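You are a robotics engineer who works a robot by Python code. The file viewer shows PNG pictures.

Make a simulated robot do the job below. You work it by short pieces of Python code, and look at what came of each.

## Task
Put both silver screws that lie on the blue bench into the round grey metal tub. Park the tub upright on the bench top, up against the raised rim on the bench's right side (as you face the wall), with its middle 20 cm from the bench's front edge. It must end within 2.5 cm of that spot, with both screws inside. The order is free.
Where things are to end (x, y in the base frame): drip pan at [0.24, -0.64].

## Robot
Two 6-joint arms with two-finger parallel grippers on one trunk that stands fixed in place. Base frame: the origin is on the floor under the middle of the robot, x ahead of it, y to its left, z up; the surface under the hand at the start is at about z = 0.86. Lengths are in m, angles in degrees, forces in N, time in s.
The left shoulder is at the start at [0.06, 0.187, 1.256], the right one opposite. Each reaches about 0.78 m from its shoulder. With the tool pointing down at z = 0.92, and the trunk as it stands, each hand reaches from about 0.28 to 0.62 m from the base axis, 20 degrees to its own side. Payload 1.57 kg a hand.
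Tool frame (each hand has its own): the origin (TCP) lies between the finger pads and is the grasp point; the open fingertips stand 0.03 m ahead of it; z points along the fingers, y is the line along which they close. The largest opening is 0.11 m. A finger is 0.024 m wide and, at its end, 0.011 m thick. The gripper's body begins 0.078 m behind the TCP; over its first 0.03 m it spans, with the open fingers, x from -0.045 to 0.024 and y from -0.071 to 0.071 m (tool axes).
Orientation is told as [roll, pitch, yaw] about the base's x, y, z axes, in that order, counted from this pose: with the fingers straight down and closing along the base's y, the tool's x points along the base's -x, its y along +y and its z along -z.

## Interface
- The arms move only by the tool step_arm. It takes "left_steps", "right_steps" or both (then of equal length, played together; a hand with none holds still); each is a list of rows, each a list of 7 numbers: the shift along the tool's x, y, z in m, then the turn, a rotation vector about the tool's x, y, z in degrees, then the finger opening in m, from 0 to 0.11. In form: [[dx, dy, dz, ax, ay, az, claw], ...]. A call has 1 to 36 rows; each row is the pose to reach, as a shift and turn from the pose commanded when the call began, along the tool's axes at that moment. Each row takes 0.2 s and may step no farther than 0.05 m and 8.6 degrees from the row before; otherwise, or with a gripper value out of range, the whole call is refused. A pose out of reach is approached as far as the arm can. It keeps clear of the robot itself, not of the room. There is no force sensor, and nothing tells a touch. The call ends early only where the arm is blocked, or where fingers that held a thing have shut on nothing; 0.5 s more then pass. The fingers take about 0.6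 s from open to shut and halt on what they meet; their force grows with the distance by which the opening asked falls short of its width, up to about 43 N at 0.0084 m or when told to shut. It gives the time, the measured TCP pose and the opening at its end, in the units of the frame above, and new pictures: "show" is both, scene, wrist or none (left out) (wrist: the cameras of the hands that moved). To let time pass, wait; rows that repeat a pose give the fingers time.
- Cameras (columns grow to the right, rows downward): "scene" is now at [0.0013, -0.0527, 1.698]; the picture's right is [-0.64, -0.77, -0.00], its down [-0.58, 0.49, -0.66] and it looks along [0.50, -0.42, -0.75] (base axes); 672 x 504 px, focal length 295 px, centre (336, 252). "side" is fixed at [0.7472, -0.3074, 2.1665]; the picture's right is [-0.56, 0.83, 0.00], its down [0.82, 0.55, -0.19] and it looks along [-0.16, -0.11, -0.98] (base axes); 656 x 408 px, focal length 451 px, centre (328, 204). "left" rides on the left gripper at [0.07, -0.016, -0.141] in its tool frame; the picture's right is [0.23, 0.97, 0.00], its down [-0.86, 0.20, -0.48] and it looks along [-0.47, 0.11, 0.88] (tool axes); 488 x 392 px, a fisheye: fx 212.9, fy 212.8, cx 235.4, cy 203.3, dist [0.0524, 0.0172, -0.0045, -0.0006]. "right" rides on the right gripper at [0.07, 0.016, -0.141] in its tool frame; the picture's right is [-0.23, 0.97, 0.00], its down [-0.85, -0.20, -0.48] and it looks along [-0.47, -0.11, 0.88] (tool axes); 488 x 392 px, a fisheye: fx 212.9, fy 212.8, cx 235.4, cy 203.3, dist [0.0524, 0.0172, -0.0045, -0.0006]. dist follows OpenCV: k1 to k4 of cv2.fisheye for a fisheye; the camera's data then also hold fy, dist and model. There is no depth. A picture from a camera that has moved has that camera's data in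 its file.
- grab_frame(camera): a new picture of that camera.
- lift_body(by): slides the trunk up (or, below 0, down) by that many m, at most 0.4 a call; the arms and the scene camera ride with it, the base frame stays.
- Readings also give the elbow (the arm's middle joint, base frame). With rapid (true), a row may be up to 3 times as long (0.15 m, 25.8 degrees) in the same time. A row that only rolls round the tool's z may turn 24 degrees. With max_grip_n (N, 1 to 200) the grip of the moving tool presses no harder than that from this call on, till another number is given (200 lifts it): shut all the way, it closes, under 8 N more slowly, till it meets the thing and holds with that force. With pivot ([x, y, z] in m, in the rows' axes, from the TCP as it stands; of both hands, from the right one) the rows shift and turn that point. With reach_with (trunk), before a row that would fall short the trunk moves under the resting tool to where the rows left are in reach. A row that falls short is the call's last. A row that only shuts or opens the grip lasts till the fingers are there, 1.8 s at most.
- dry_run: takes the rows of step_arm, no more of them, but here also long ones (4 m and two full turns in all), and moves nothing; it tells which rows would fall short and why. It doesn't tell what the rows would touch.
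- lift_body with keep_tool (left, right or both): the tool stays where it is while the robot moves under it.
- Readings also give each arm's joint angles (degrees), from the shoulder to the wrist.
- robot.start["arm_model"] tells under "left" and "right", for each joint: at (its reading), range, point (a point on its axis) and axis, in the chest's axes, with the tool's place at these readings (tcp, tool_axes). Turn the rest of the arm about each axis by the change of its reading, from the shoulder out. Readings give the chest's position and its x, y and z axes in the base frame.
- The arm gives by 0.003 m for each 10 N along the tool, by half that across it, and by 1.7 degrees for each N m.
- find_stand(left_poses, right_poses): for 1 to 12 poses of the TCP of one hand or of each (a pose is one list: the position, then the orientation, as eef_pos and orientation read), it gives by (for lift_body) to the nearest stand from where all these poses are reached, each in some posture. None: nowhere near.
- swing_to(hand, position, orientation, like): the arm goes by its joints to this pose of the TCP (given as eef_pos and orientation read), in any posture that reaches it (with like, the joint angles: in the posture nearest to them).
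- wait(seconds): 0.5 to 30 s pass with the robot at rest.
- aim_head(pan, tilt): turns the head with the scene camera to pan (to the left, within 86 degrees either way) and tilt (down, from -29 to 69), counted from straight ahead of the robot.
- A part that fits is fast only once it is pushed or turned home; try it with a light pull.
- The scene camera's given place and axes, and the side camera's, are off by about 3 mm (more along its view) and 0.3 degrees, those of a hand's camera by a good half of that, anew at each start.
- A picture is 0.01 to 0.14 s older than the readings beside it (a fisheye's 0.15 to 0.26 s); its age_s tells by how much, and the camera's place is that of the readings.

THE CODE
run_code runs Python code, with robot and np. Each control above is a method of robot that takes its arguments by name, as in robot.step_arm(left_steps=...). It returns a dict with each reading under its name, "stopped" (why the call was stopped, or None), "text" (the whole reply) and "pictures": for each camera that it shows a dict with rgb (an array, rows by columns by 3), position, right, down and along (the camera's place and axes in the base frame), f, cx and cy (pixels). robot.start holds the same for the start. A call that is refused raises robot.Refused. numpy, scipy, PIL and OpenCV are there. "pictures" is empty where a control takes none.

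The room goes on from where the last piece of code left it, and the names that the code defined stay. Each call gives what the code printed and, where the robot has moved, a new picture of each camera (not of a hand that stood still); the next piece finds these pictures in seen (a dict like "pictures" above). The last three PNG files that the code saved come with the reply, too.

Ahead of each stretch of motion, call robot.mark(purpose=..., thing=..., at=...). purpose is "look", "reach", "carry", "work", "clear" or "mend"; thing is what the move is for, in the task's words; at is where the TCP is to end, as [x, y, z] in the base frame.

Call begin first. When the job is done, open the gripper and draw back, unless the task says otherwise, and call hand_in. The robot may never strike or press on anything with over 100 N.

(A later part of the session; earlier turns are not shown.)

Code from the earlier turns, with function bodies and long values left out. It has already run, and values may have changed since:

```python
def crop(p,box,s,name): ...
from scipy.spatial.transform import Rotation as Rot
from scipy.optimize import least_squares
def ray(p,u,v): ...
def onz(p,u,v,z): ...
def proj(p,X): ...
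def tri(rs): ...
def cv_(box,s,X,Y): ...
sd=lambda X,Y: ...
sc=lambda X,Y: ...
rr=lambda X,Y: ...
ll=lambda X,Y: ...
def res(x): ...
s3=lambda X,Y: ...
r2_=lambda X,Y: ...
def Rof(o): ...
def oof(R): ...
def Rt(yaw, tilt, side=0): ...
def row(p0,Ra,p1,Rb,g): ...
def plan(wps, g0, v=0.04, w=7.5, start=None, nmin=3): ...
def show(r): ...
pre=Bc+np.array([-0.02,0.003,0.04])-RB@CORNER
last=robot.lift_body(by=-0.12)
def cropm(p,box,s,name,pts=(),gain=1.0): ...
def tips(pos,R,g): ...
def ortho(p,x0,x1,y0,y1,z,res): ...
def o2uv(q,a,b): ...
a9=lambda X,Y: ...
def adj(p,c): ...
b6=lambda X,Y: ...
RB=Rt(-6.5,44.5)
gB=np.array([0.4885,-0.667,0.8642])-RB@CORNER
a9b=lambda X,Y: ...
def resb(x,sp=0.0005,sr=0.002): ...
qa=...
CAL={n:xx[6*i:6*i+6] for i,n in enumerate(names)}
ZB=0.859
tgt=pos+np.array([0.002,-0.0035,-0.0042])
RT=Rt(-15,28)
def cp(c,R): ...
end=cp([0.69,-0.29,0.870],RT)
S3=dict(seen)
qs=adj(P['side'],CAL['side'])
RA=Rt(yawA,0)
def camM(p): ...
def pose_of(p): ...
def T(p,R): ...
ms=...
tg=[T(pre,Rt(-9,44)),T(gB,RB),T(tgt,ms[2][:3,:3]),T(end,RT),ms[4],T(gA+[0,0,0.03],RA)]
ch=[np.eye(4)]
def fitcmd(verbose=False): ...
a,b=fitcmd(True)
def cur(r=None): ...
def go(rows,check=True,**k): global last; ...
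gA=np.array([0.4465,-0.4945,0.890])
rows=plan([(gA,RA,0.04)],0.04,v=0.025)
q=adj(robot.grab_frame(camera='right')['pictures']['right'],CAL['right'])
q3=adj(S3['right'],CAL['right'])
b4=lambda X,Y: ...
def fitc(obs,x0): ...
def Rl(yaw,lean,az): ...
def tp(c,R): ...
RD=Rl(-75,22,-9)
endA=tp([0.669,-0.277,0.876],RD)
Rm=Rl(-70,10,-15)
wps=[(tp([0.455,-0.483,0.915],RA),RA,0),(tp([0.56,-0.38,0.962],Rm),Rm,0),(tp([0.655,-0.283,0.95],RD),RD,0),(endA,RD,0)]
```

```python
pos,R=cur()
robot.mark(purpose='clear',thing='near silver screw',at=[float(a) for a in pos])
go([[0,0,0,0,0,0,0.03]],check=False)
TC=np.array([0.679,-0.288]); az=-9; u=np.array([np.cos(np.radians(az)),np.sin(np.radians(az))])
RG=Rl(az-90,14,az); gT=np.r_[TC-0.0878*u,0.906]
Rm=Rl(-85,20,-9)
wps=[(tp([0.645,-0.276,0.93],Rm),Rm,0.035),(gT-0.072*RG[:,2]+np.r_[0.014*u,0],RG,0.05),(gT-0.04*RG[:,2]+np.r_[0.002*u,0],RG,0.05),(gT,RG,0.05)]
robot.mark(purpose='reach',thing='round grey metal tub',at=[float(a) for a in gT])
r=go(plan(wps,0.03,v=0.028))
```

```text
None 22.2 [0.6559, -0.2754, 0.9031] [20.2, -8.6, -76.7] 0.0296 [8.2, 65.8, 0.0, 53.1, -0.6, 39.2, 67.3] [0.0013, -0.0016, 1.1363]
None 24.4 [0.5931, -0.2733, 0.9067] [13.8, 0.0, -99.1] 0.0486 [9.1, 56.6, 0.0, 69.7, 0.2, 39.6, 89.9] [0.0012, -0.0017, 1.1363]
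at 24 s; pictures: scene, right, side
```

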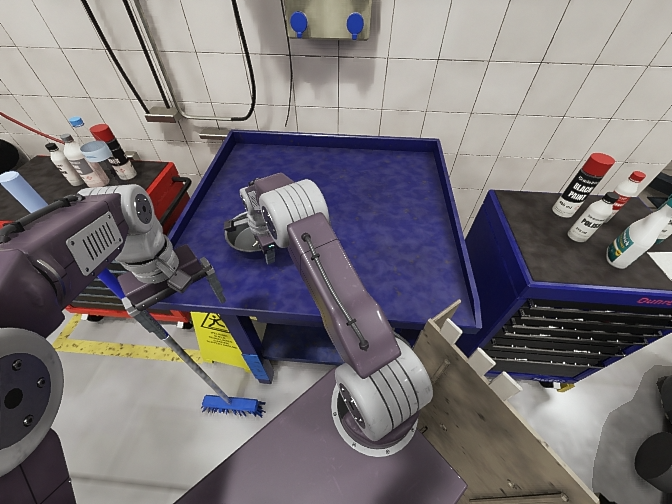

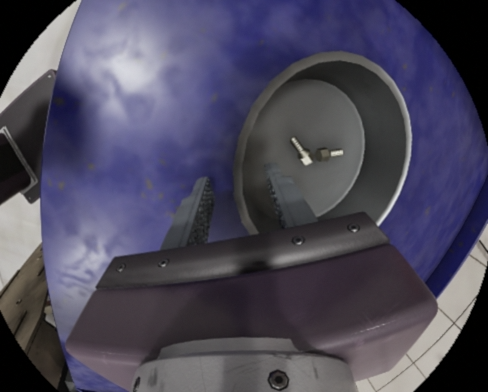

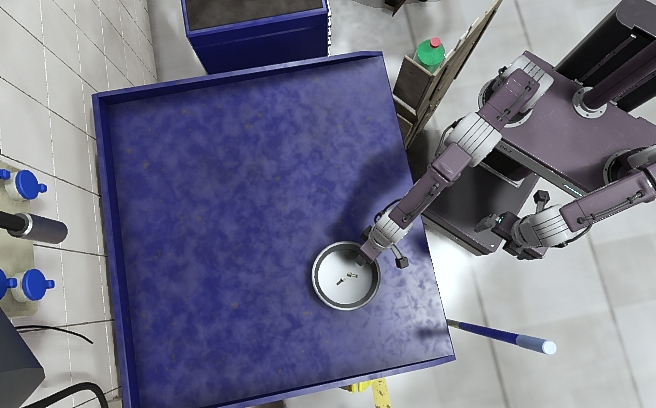

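```python
S5=dict(seen)
r=go([[0,0,0,0,0,0,0.0]],check=False,max_grip_n=200)
S6=robot.grab_frame(camera='right')['pictures']['right']
th=np.radians(np.arange(0,360,15))
def circ(c,r,z): return [[c[0]+r*np.cos(t),c[1]+r*np.sin(t),z] for t in th]
cropm(adj(S6,CAL['right']),(190,35,430,260),4,'a.png',circ(TC,0.094,0.916)+circ(TC,0.077,0.862),1.3)
cropm(adj(S5['side'],CAL['side']),(270,35,420,160),7,'b.png',circ([0.24,-0.64],0.094,0.916)+circ([0.24,-0.64],0.079,0.859),1.3)
cropm(S3['scene'],(370,200,500,345),7,'c.png',circ([0.24,-0.64],0.094,0.916)+circ([0.24,-0.64],0.079,0.859),1.3)
```

```text
None 25.4 [0.5929, -0.2738, 0.9069] [14.1, 0.3, -99.1] 0.0064 [9.3, 56.5, 0.0, 70.0, 0.5, 39.4, 89.5] [0.001, -0.0016, 1.1363]
at 25 s; pictures: scene, right, side, a.png, b.png, c.png
```

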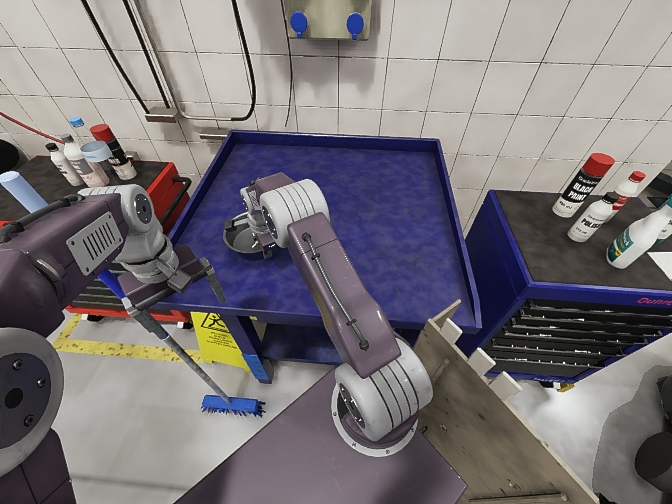

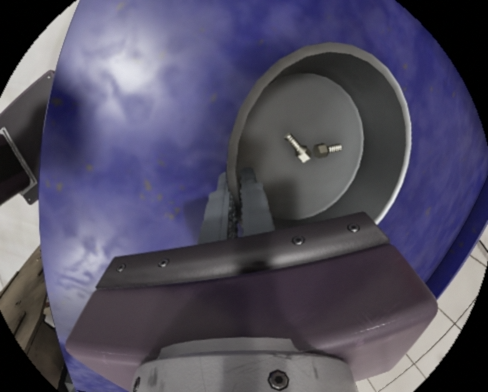

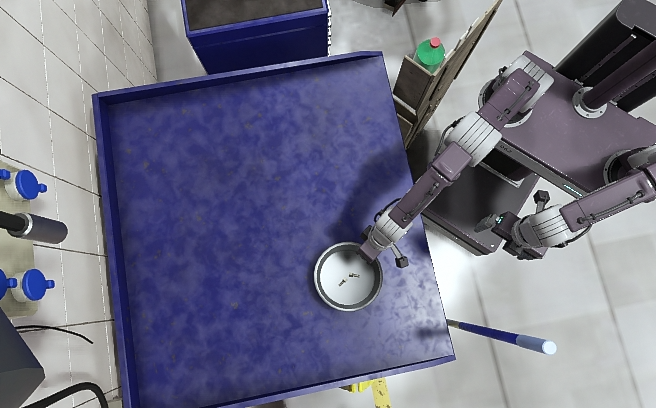

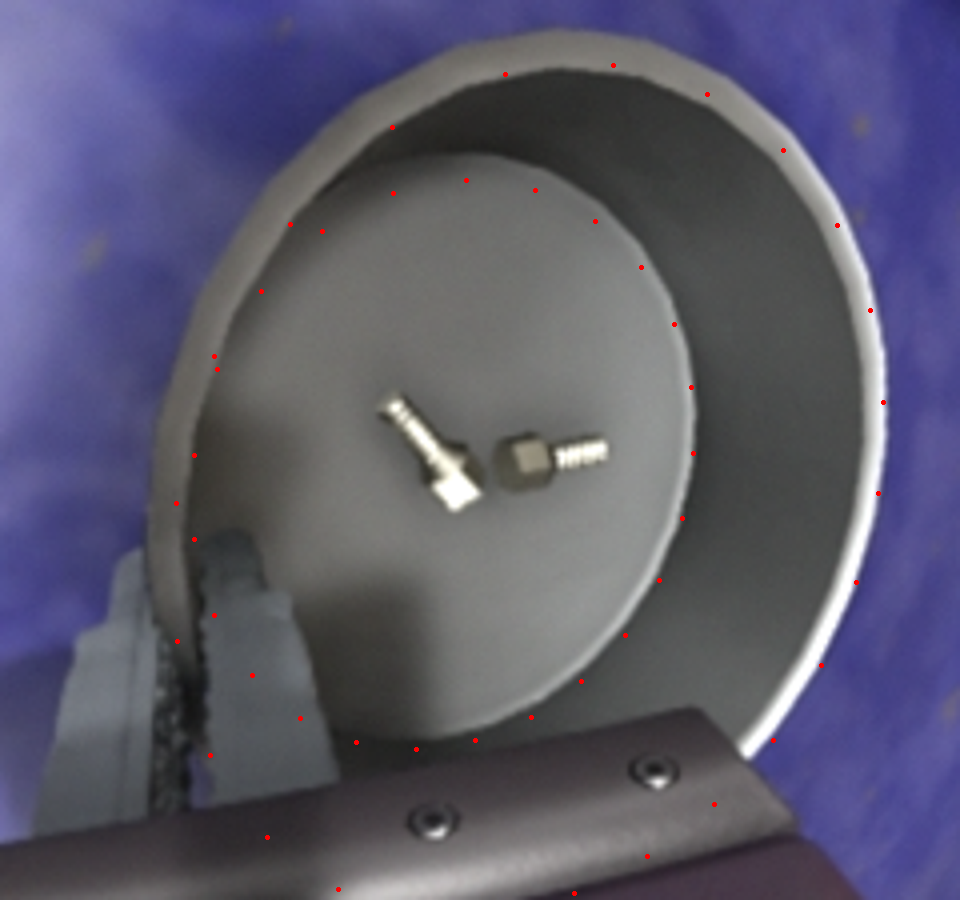

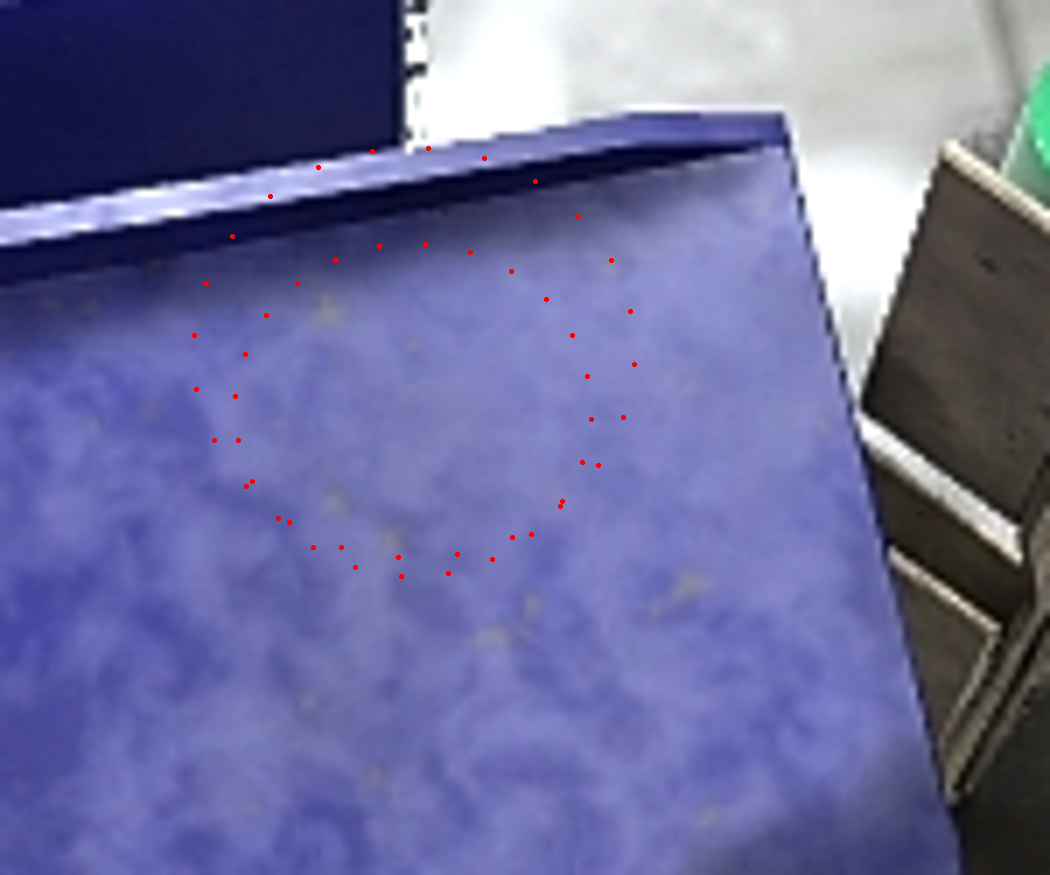

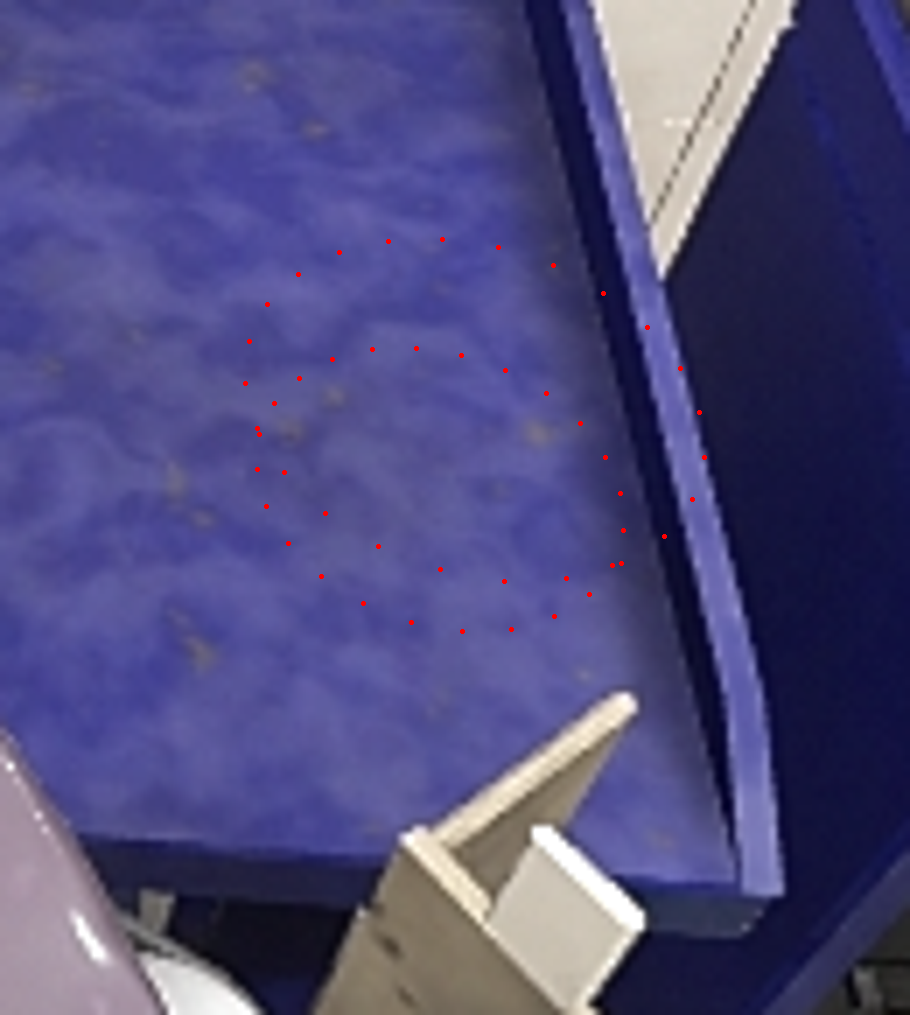

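```python
q5=adj(S5['side'],CAL['side']); s7=lambda X,Y: cv_((270,35),7,X,Y); c7=lambda X,Y: cv_((370,200),7,X,Y)
eD=np.array([1,-1,0])/2**.5; eR=np.array([-1,-1,0])/2**.5
f=lambda X: (round(X@eD,4),round(X@eR,4))
print('foot side',[f(onz(q5,*s7(*u),ZB)) for u in [(0,289),(400,215),(760,149)]])
print('foot scene',[f(onz(S3['scene'],*c7(*u),ZB)) for u in [(522,0),(640,500),(728,850)]])
print('foot right',[f(onz(qa,*cv_((70,0),7,*u),ZB)) for u in [(625,140),(470,420),(370,640),(265,930)]])
print('front side',[f(onz(q5,*s7(*u),ZB)) for u in [(791,150),(858,420),(962,860)]])
print('front scene',[f(onz(S3['scene'],*c7(*u),ZB)) for u in [(90,836),(380,858),(735,884)]])
print('front right',[f(onz(qa,*r2_(*u),ZB)) for u in [(325,33),(490,117),(640,225)]])
for z in (0.88,0.885,0.89): print(z,'top inner',f(onz(q5,*s7(400,181),z)),f(onz(S3['scene'],*c7(678,500),z)))
print('given',f(np.array([.24,-.64,0])))
pos,R=cur(); G0=(pos.copy(),R.copy())
robot.mark(purpose='carry',thing='round grey metal tub',at=[0.22,-0.56,0.906])
Rz=lambda a: Rot.from_euler('z',a,degrees=True).as_matrix()
r=go(plan([(pos+[-0.002,-0.002,0.025],R,0),(pos+[-0.03,-0.025,0.055],Rz(-6)@R,0)],0.0,v=0.025))
S7=robot.grab_frame(camera='right')['pictures']['right']
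cropm(adj(S7,CAL['right']),(190,35,430,260),4,'a.png',[],1.3)
```

```text
foot side [(np.float64(0.7927), np.float64(0.3741)), (np.float64(0.6104), np.float64(0.3752)), (np.float64(0.4447), np.float64(0.3759))]
foot scene [(np.float64(0.9652), np.float64(0.3713)), (np.float64(0.6195), np.float64(0.3697)), (np.float64(0.45), np.float64(0.371))]
foot right [(np.float64(0.442), np.float64(0.3753)), (np.float64(0.5338), np.float64(0.3778)), (np.float64(0.6064), np.float64(0.3785)), (np.float64(0.7078), np.float64(0.3775))]
front side [(np.float64(0.431), np.float64(0.3727)), (np.float64(0.4299), np.float64(0.2397)), (np.float64(0.4303), np.float64(0.0331))]
front scene [(np.float64(0.4349), np.float64(0.127)), (np.float64(0.4351), np.float64(0.2375)), (np.float64(0.4357), np.float64(0.3705))]
front right [(np.float64(0.433), np.float64(0.373)), (np.float64(0.4295), np.float64(0.1863)), (np.float64(0.4304), np.float64(-0.0023))]
0.88 top inner (np.float64(0.6094), np.float64(0.3802)) (np.float64(0.6039), np.float64(0.376))
0.885 top inner (np.float64(0.6099), np.float64(0.3775)) (np.float64(0.5998), np.float64(0.3736))
0.89 top inner (np.float64(0.6104), np.float64(0.3748)) (np.float64(0.5958), np.float64(0.3712))
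given (np.float64(0.6223), np.float64(0.2828))
None 26.8 [0.5596, -0.2976, 0.9616] [13.6, -0.1, -105.0] 0.0061 [12.0, 45.4, 0.0, 78.9, -1.2, 42.1, 93.8] [0.0013, -0.0018, 1.1363]
at 27 s; pictures: scene, right, side, a.png
```

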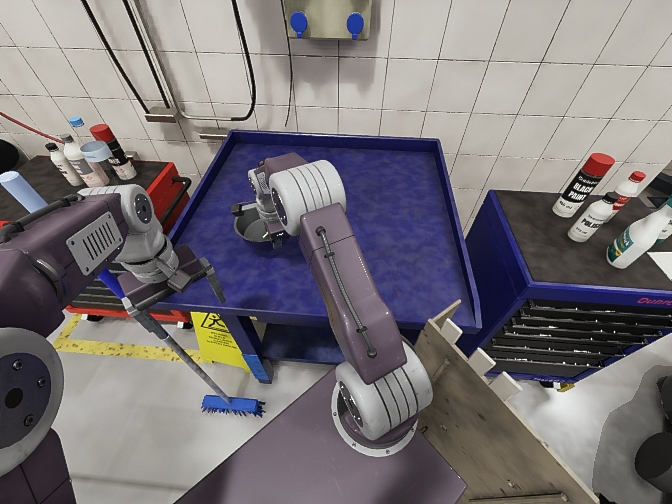

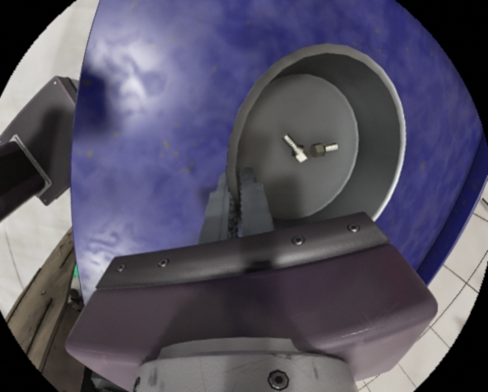

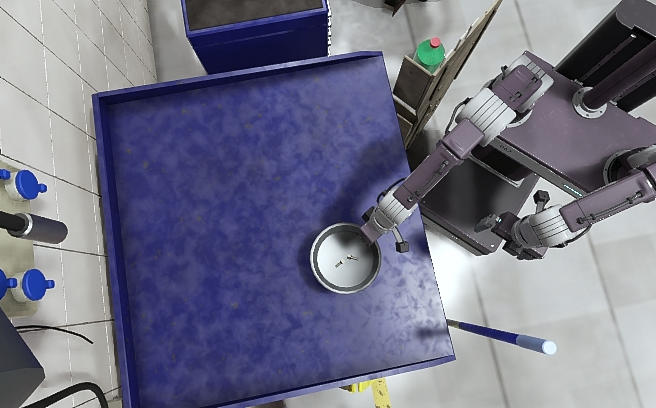

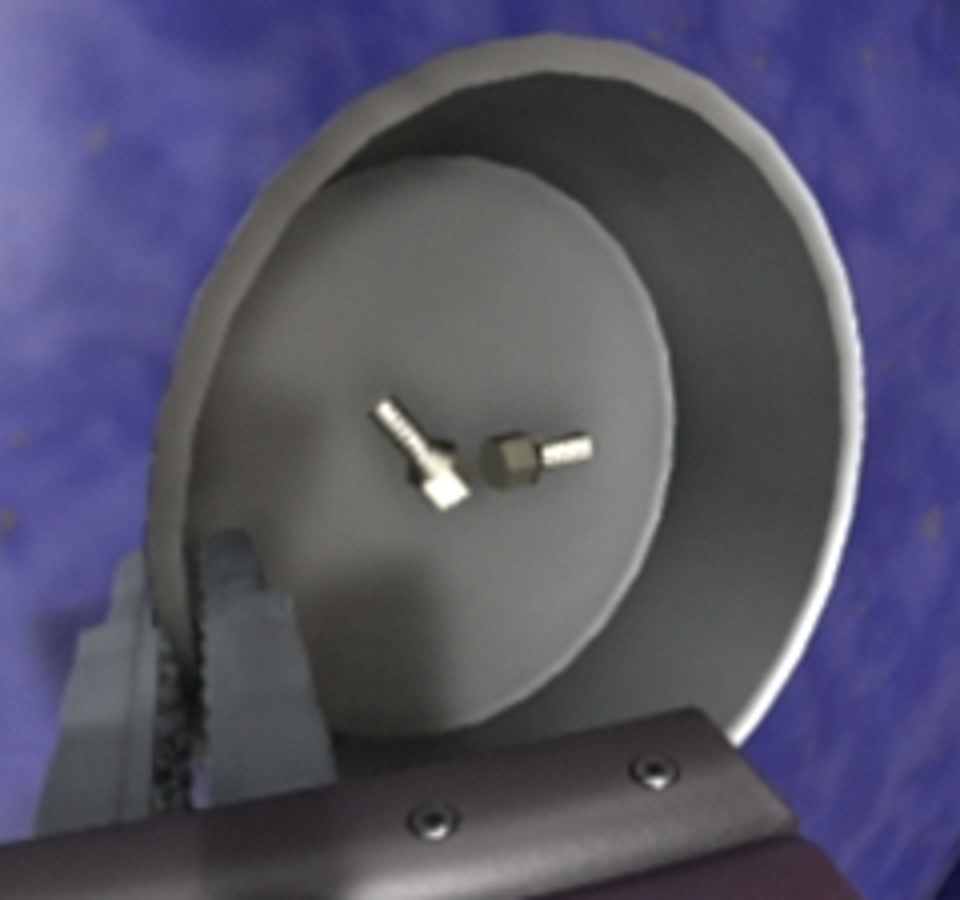

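```python
a4=lambda X,Y: cv_((190,35),4,X,Y)
def fittub(p,outer,inner,bottom,x0):
    q=adj(p,CAL['right'])
    def rs(x):
        n=np.array([x[3],x[4],1.]);n/=np.linalg.norm(n); o=[]
        for pts,h,rad in ((outer,0.057,0.094),(inner,0.055,0.0868),(bottom,0.003,0.077)):
            c=x[:3]+h*n
            for uv in pts:
                a,d=ray(q,*a4(*uv)); X=a+d*((c-a)@n)/(d@n); o.append(np.linalg.norm(X-c)-rad)
        return o
    s=least_squares(rs,x0); x=s.x; n=np.array([x[3],x[4],1.]);n/=np.linalg.norm(n)
    ps,Rr=pose_of(p); print(x[:3],np.degrees(n[:2]),np.abs(s.fun).max(),'tool',Rr.T@(x[:3]-ps),Rr.T@n)
    return Rr.T@(x[:3]-ps),Rr.T@n
c6,n6=fittub(S6,[(147,520),(197,303),(270,190),(358,100),(470,42),(560,28),(650,42),(785,125),(868,270),(888,400),(865,570),(790,710)],[(187,470),(230,310),(370,143),(560,68),(700,107),(800,200),(864,400),(830,600)],[(370,163),(470,152),(570,192),(660,285),(696,410),(660,580),(560,685),(430,738)],[.68,-.28,.859,0,0])
c7_,n7=fittub(S7,[(147,520),(197,300),(265,190),(355,100),(460,47),(550,33),(635,46),(765,130),(845,270),(864,400),(842,565),(770,705)],[(187,470),(230,308),(365,145),(550,71),(685,110),(780,205),(841,400),(808,600)],[(365,166),(460,155),(555,195),(640,287),(677,410),(642,580),(545,685),(420,738)],[.65,-.31,.91,0,0])
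```

```text
[ 0.678  -0.282   0.8604] [-1.0261  0.9342] 0.002238629927579408 tool [0.0046 0.0717 0.0648] [ 0.0203  0.2252 -0.9741]
[ 0.6436 -0.3157  0.9114] [1.9817 1.1946] 0.0021994125513786628 tool [0.0044 0.0691 0.0682] [ 0.028   0.2635 -0.9642]
at 27 s; pictures: none, as the robot has not moved
```

```python
zb=(G0[0]+G0[1]@c6)[2]; print(zb)
RP=Rl(-85-90,16.3,-85)
def tubpose(D,Rr,z,R=RP): return D*eD+Rr*eR+np.array([0,0,z])-R@c7_
print(RP@n7,G0[1]@n6,tubpose(0.628,0.290,zb))
robot.mark(purpose='carry',thing='round grey metal tub',at=[float(a) for a in tubpose(0.628,0.290,zb)])
Rm=Rl(-78-90,16.3,-78)
r=go(plan([(tubpose(0.632,0.23,zb+0.05,Rm),Rm,0),(tubpose(0.628,0.279,zb+0.008),RP,0)],0.0,v=0.033,w=6))
S8=robot.grab_frame(camera='right')['pictures']['right']
cropm(adj(S8,CAL['right']),(190,35,430,260),4,'a.png',[D*eD+0.375*eR+[0,0,z] for D in np.arange(0.45,0.95,0.02) for z in (0.859,0.888)],1.3)
cropm(adj(robot.grab_frame(camera='side')['pictures']['side'],CAL['side']),(270,35,420,160),7,'b.png',[],1.3)
```

```text
0.8606674761102772
[0.0263 0.0201 0.9995] [-0.0137  0.0221  0.9997] [ 0.2271 -0.5644  0.9067]
None 30.6 [0.2356, -0.5571, 0.9171] [16.1, 0.3, -174.9] 0.0061 [61.0, 34.4, 0.0, 115.9, -23.1, 15.9, 135.5] [0.0001, -0.0023, 1.1362]
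at 31 s; pictures: scene, right, side, a.png, b.png
```

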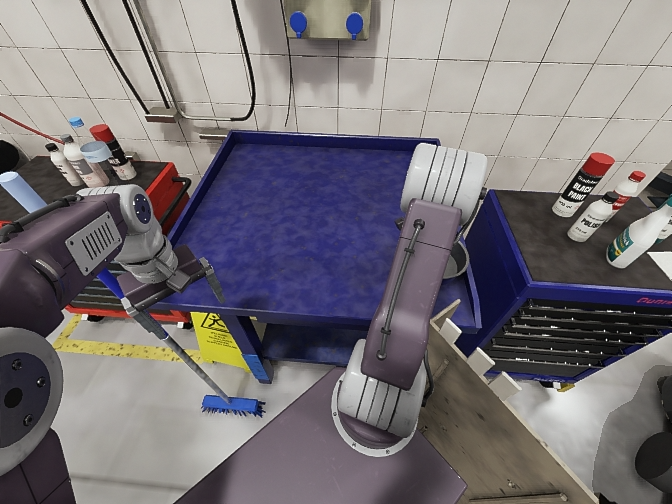

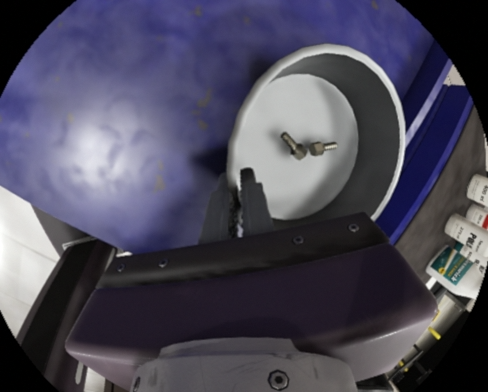

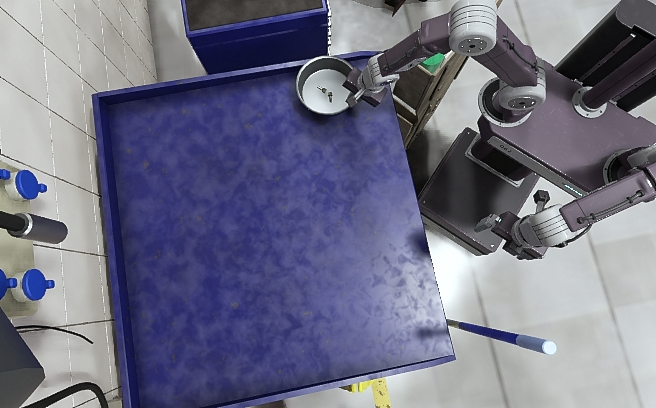

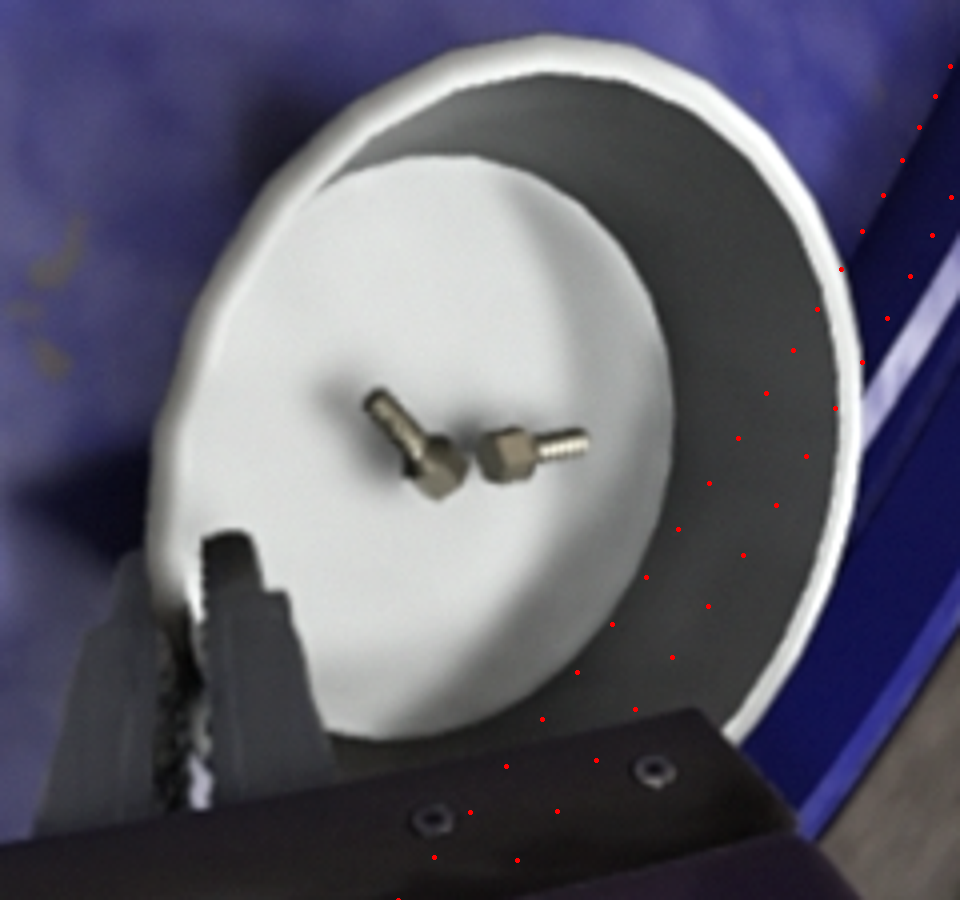

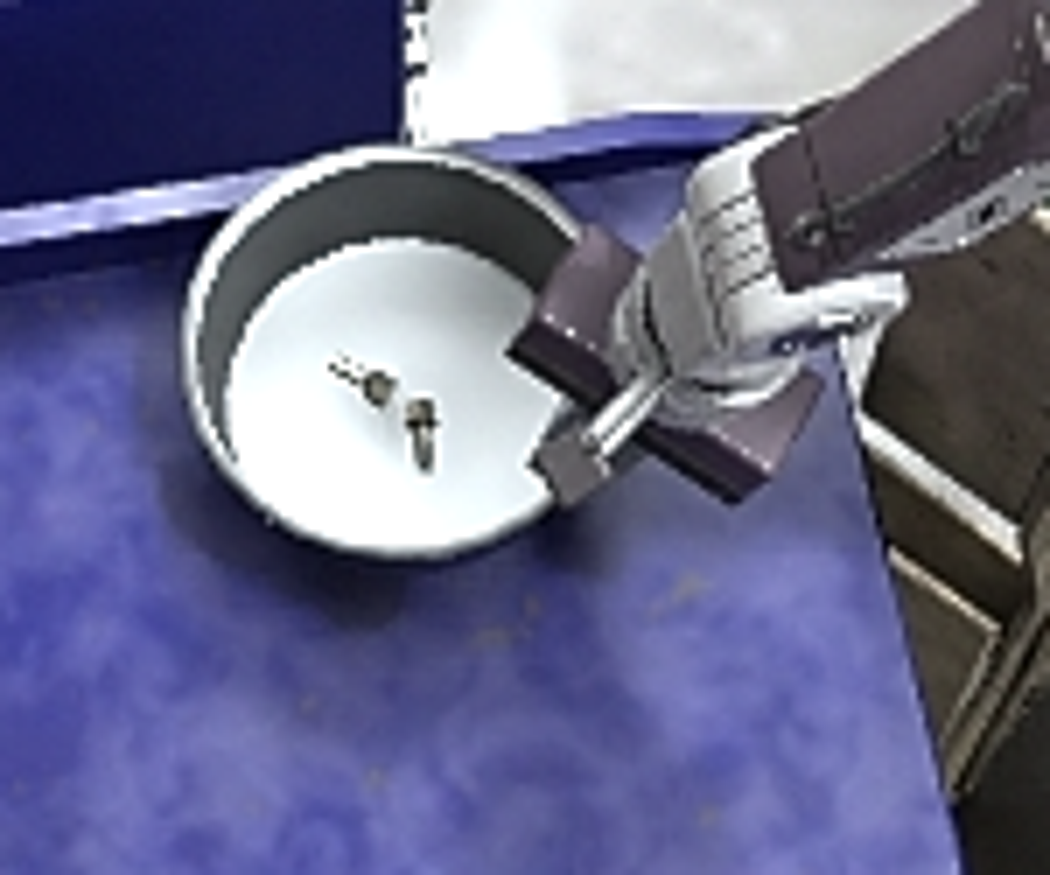

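```python
r=go(plan([(tubpose(0.628,0.2895,zb-0.001),RP,0)],0.0,v=0.008))
S9=robot.grab_frame(camera='right')['pictures']['right']
cropm(adj(S9,CAL['right']),(190,35,430,260),4,'a.png',[],1.3)
print(cur()[0],oof(cur()[1]))
```

```text
None 31.6 [0.2267, -0.5624, 0.9066] [16.6, 0.2, -175.0] 0.0061 [62.4, 36.4, 0.0, 115.5, -25.8, 14.0, 137.0] [0.0003, -0.0002, 1.1367]
[ 0.2274 -0.5639  0.9058] [  16.3168    0.     -175.0211]
at 32 s; pictures: scene, right, side, a.png
```

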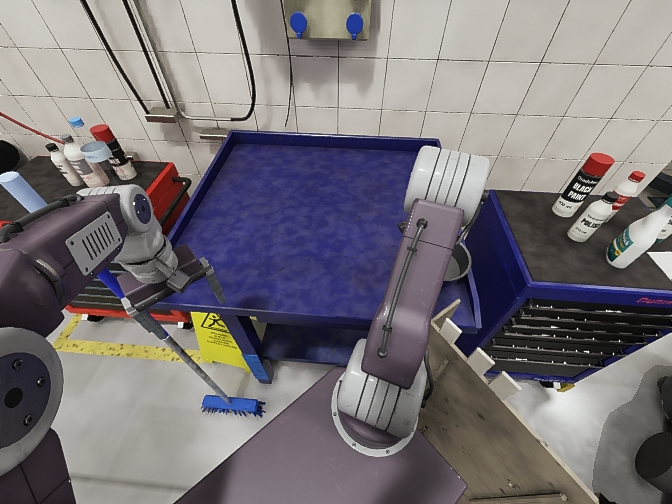

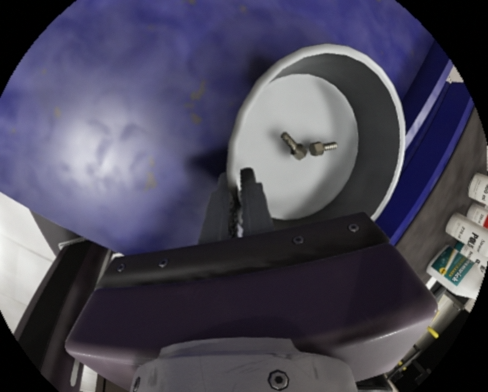

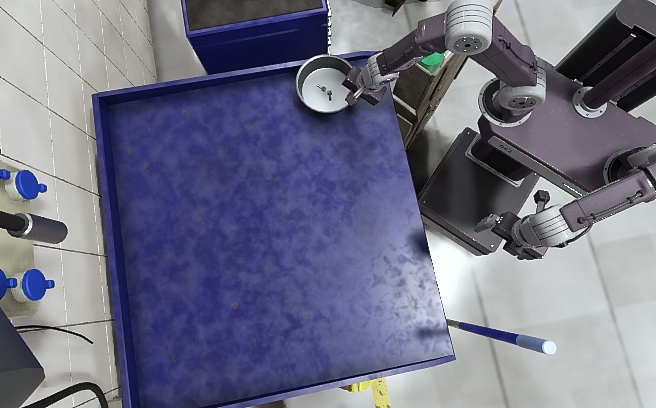

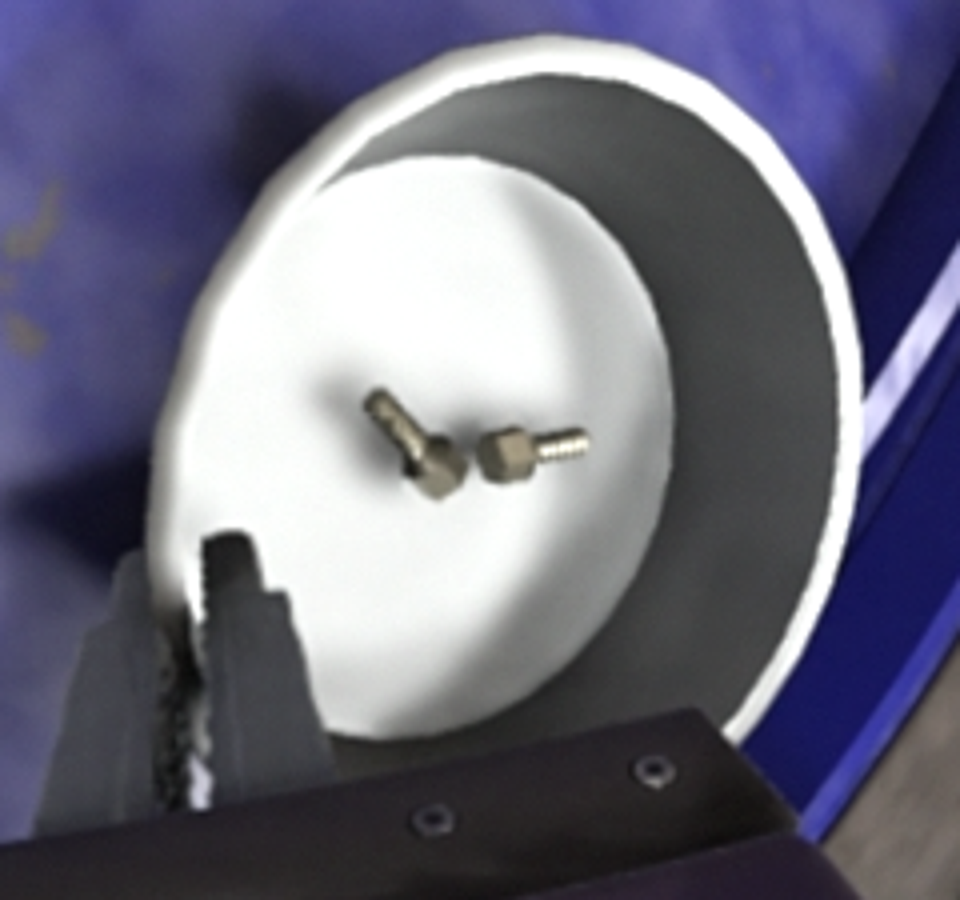

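```python
pos,R=cur(); RE=Rl(-160,6,-80); endp=np.array([0.30,-0.50,1.05])
robot.mark(purpose='clear',thing='round grey metal tub',at=[float(a) for a in endp])
go([[0,0,0,0,0,0,0.05]],check=False)
r=go(plan([(pos-0.065*R[:,2],R,0.05),(endp,RE,0.08)],0.05,v=0.03))
F=robot.grab_frame(camera='side')['pictures']['side']; qF=adj(F,CAL['side'])
cc=0.628*eD+0.289*eR; print(cc)
cropm(qF,(270,35,420,160),7,'b.png',circ(cc,0.094,0.916)+circ(cc,0.077,0.862),1.0)
```

```text
None 32.6 [0.2268, -0.5632, 0.9049] [16.7, 0.0, -174.9] 0.0502 [62.3, 36.5, 0.0, 115.5, -27.0, 14.0, 138.0] [0.0004, -0.0006, 1.1366]
None 34.8 [0.2983, -0.4999, 1.0478] [5.8, -1.1, -160.1] 0.0782 [50.8, 21.6, 0.0, 98.8, -3.7, 54.5, 111.2] [0.0005, -0.0004, 1.1366]
[ 0.2397 -0.6484  0.    ]
at 35 s; pictures: scene, right, side, b.png
```

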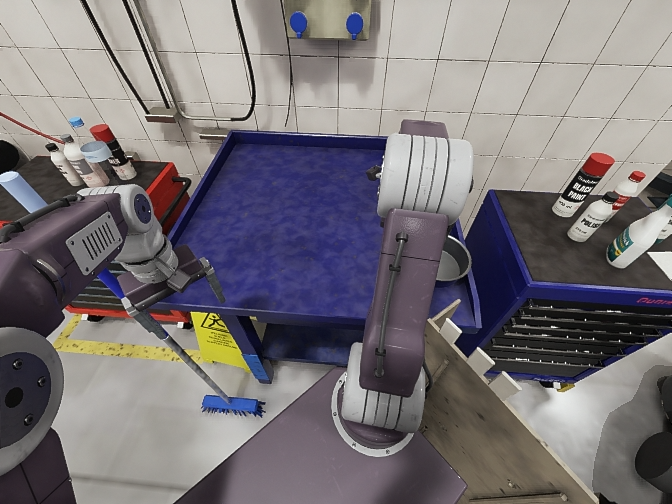

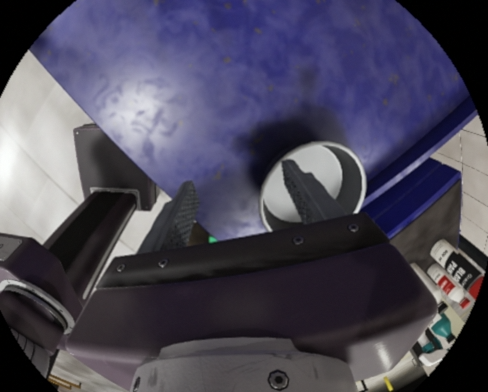

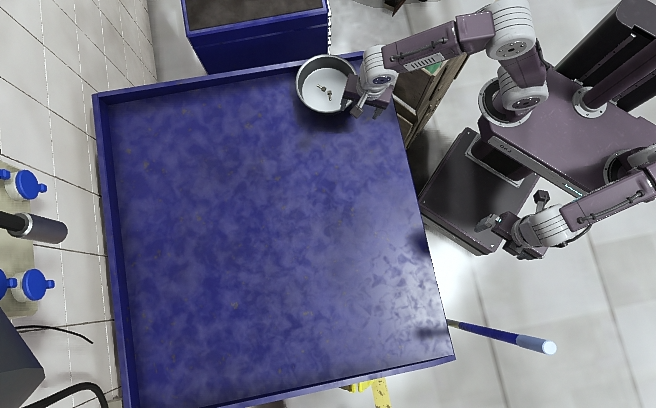

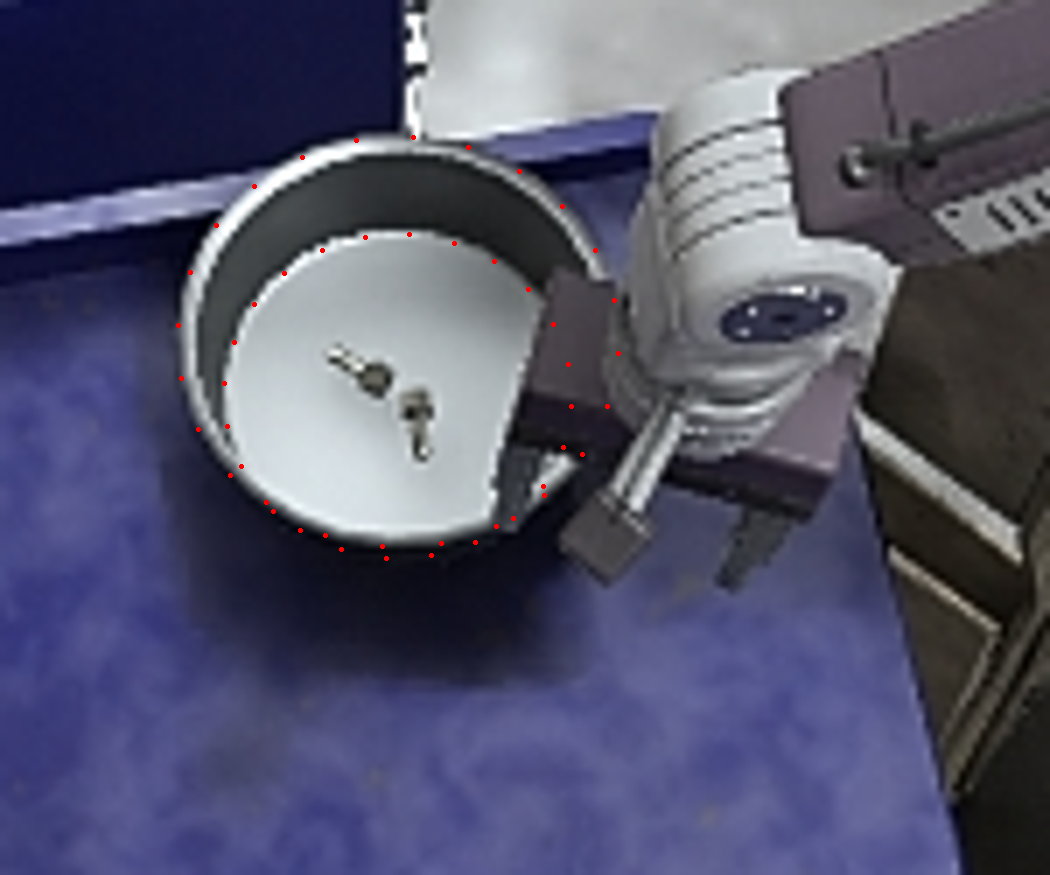

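Request:
hand_in()

```text
Handed in.
```

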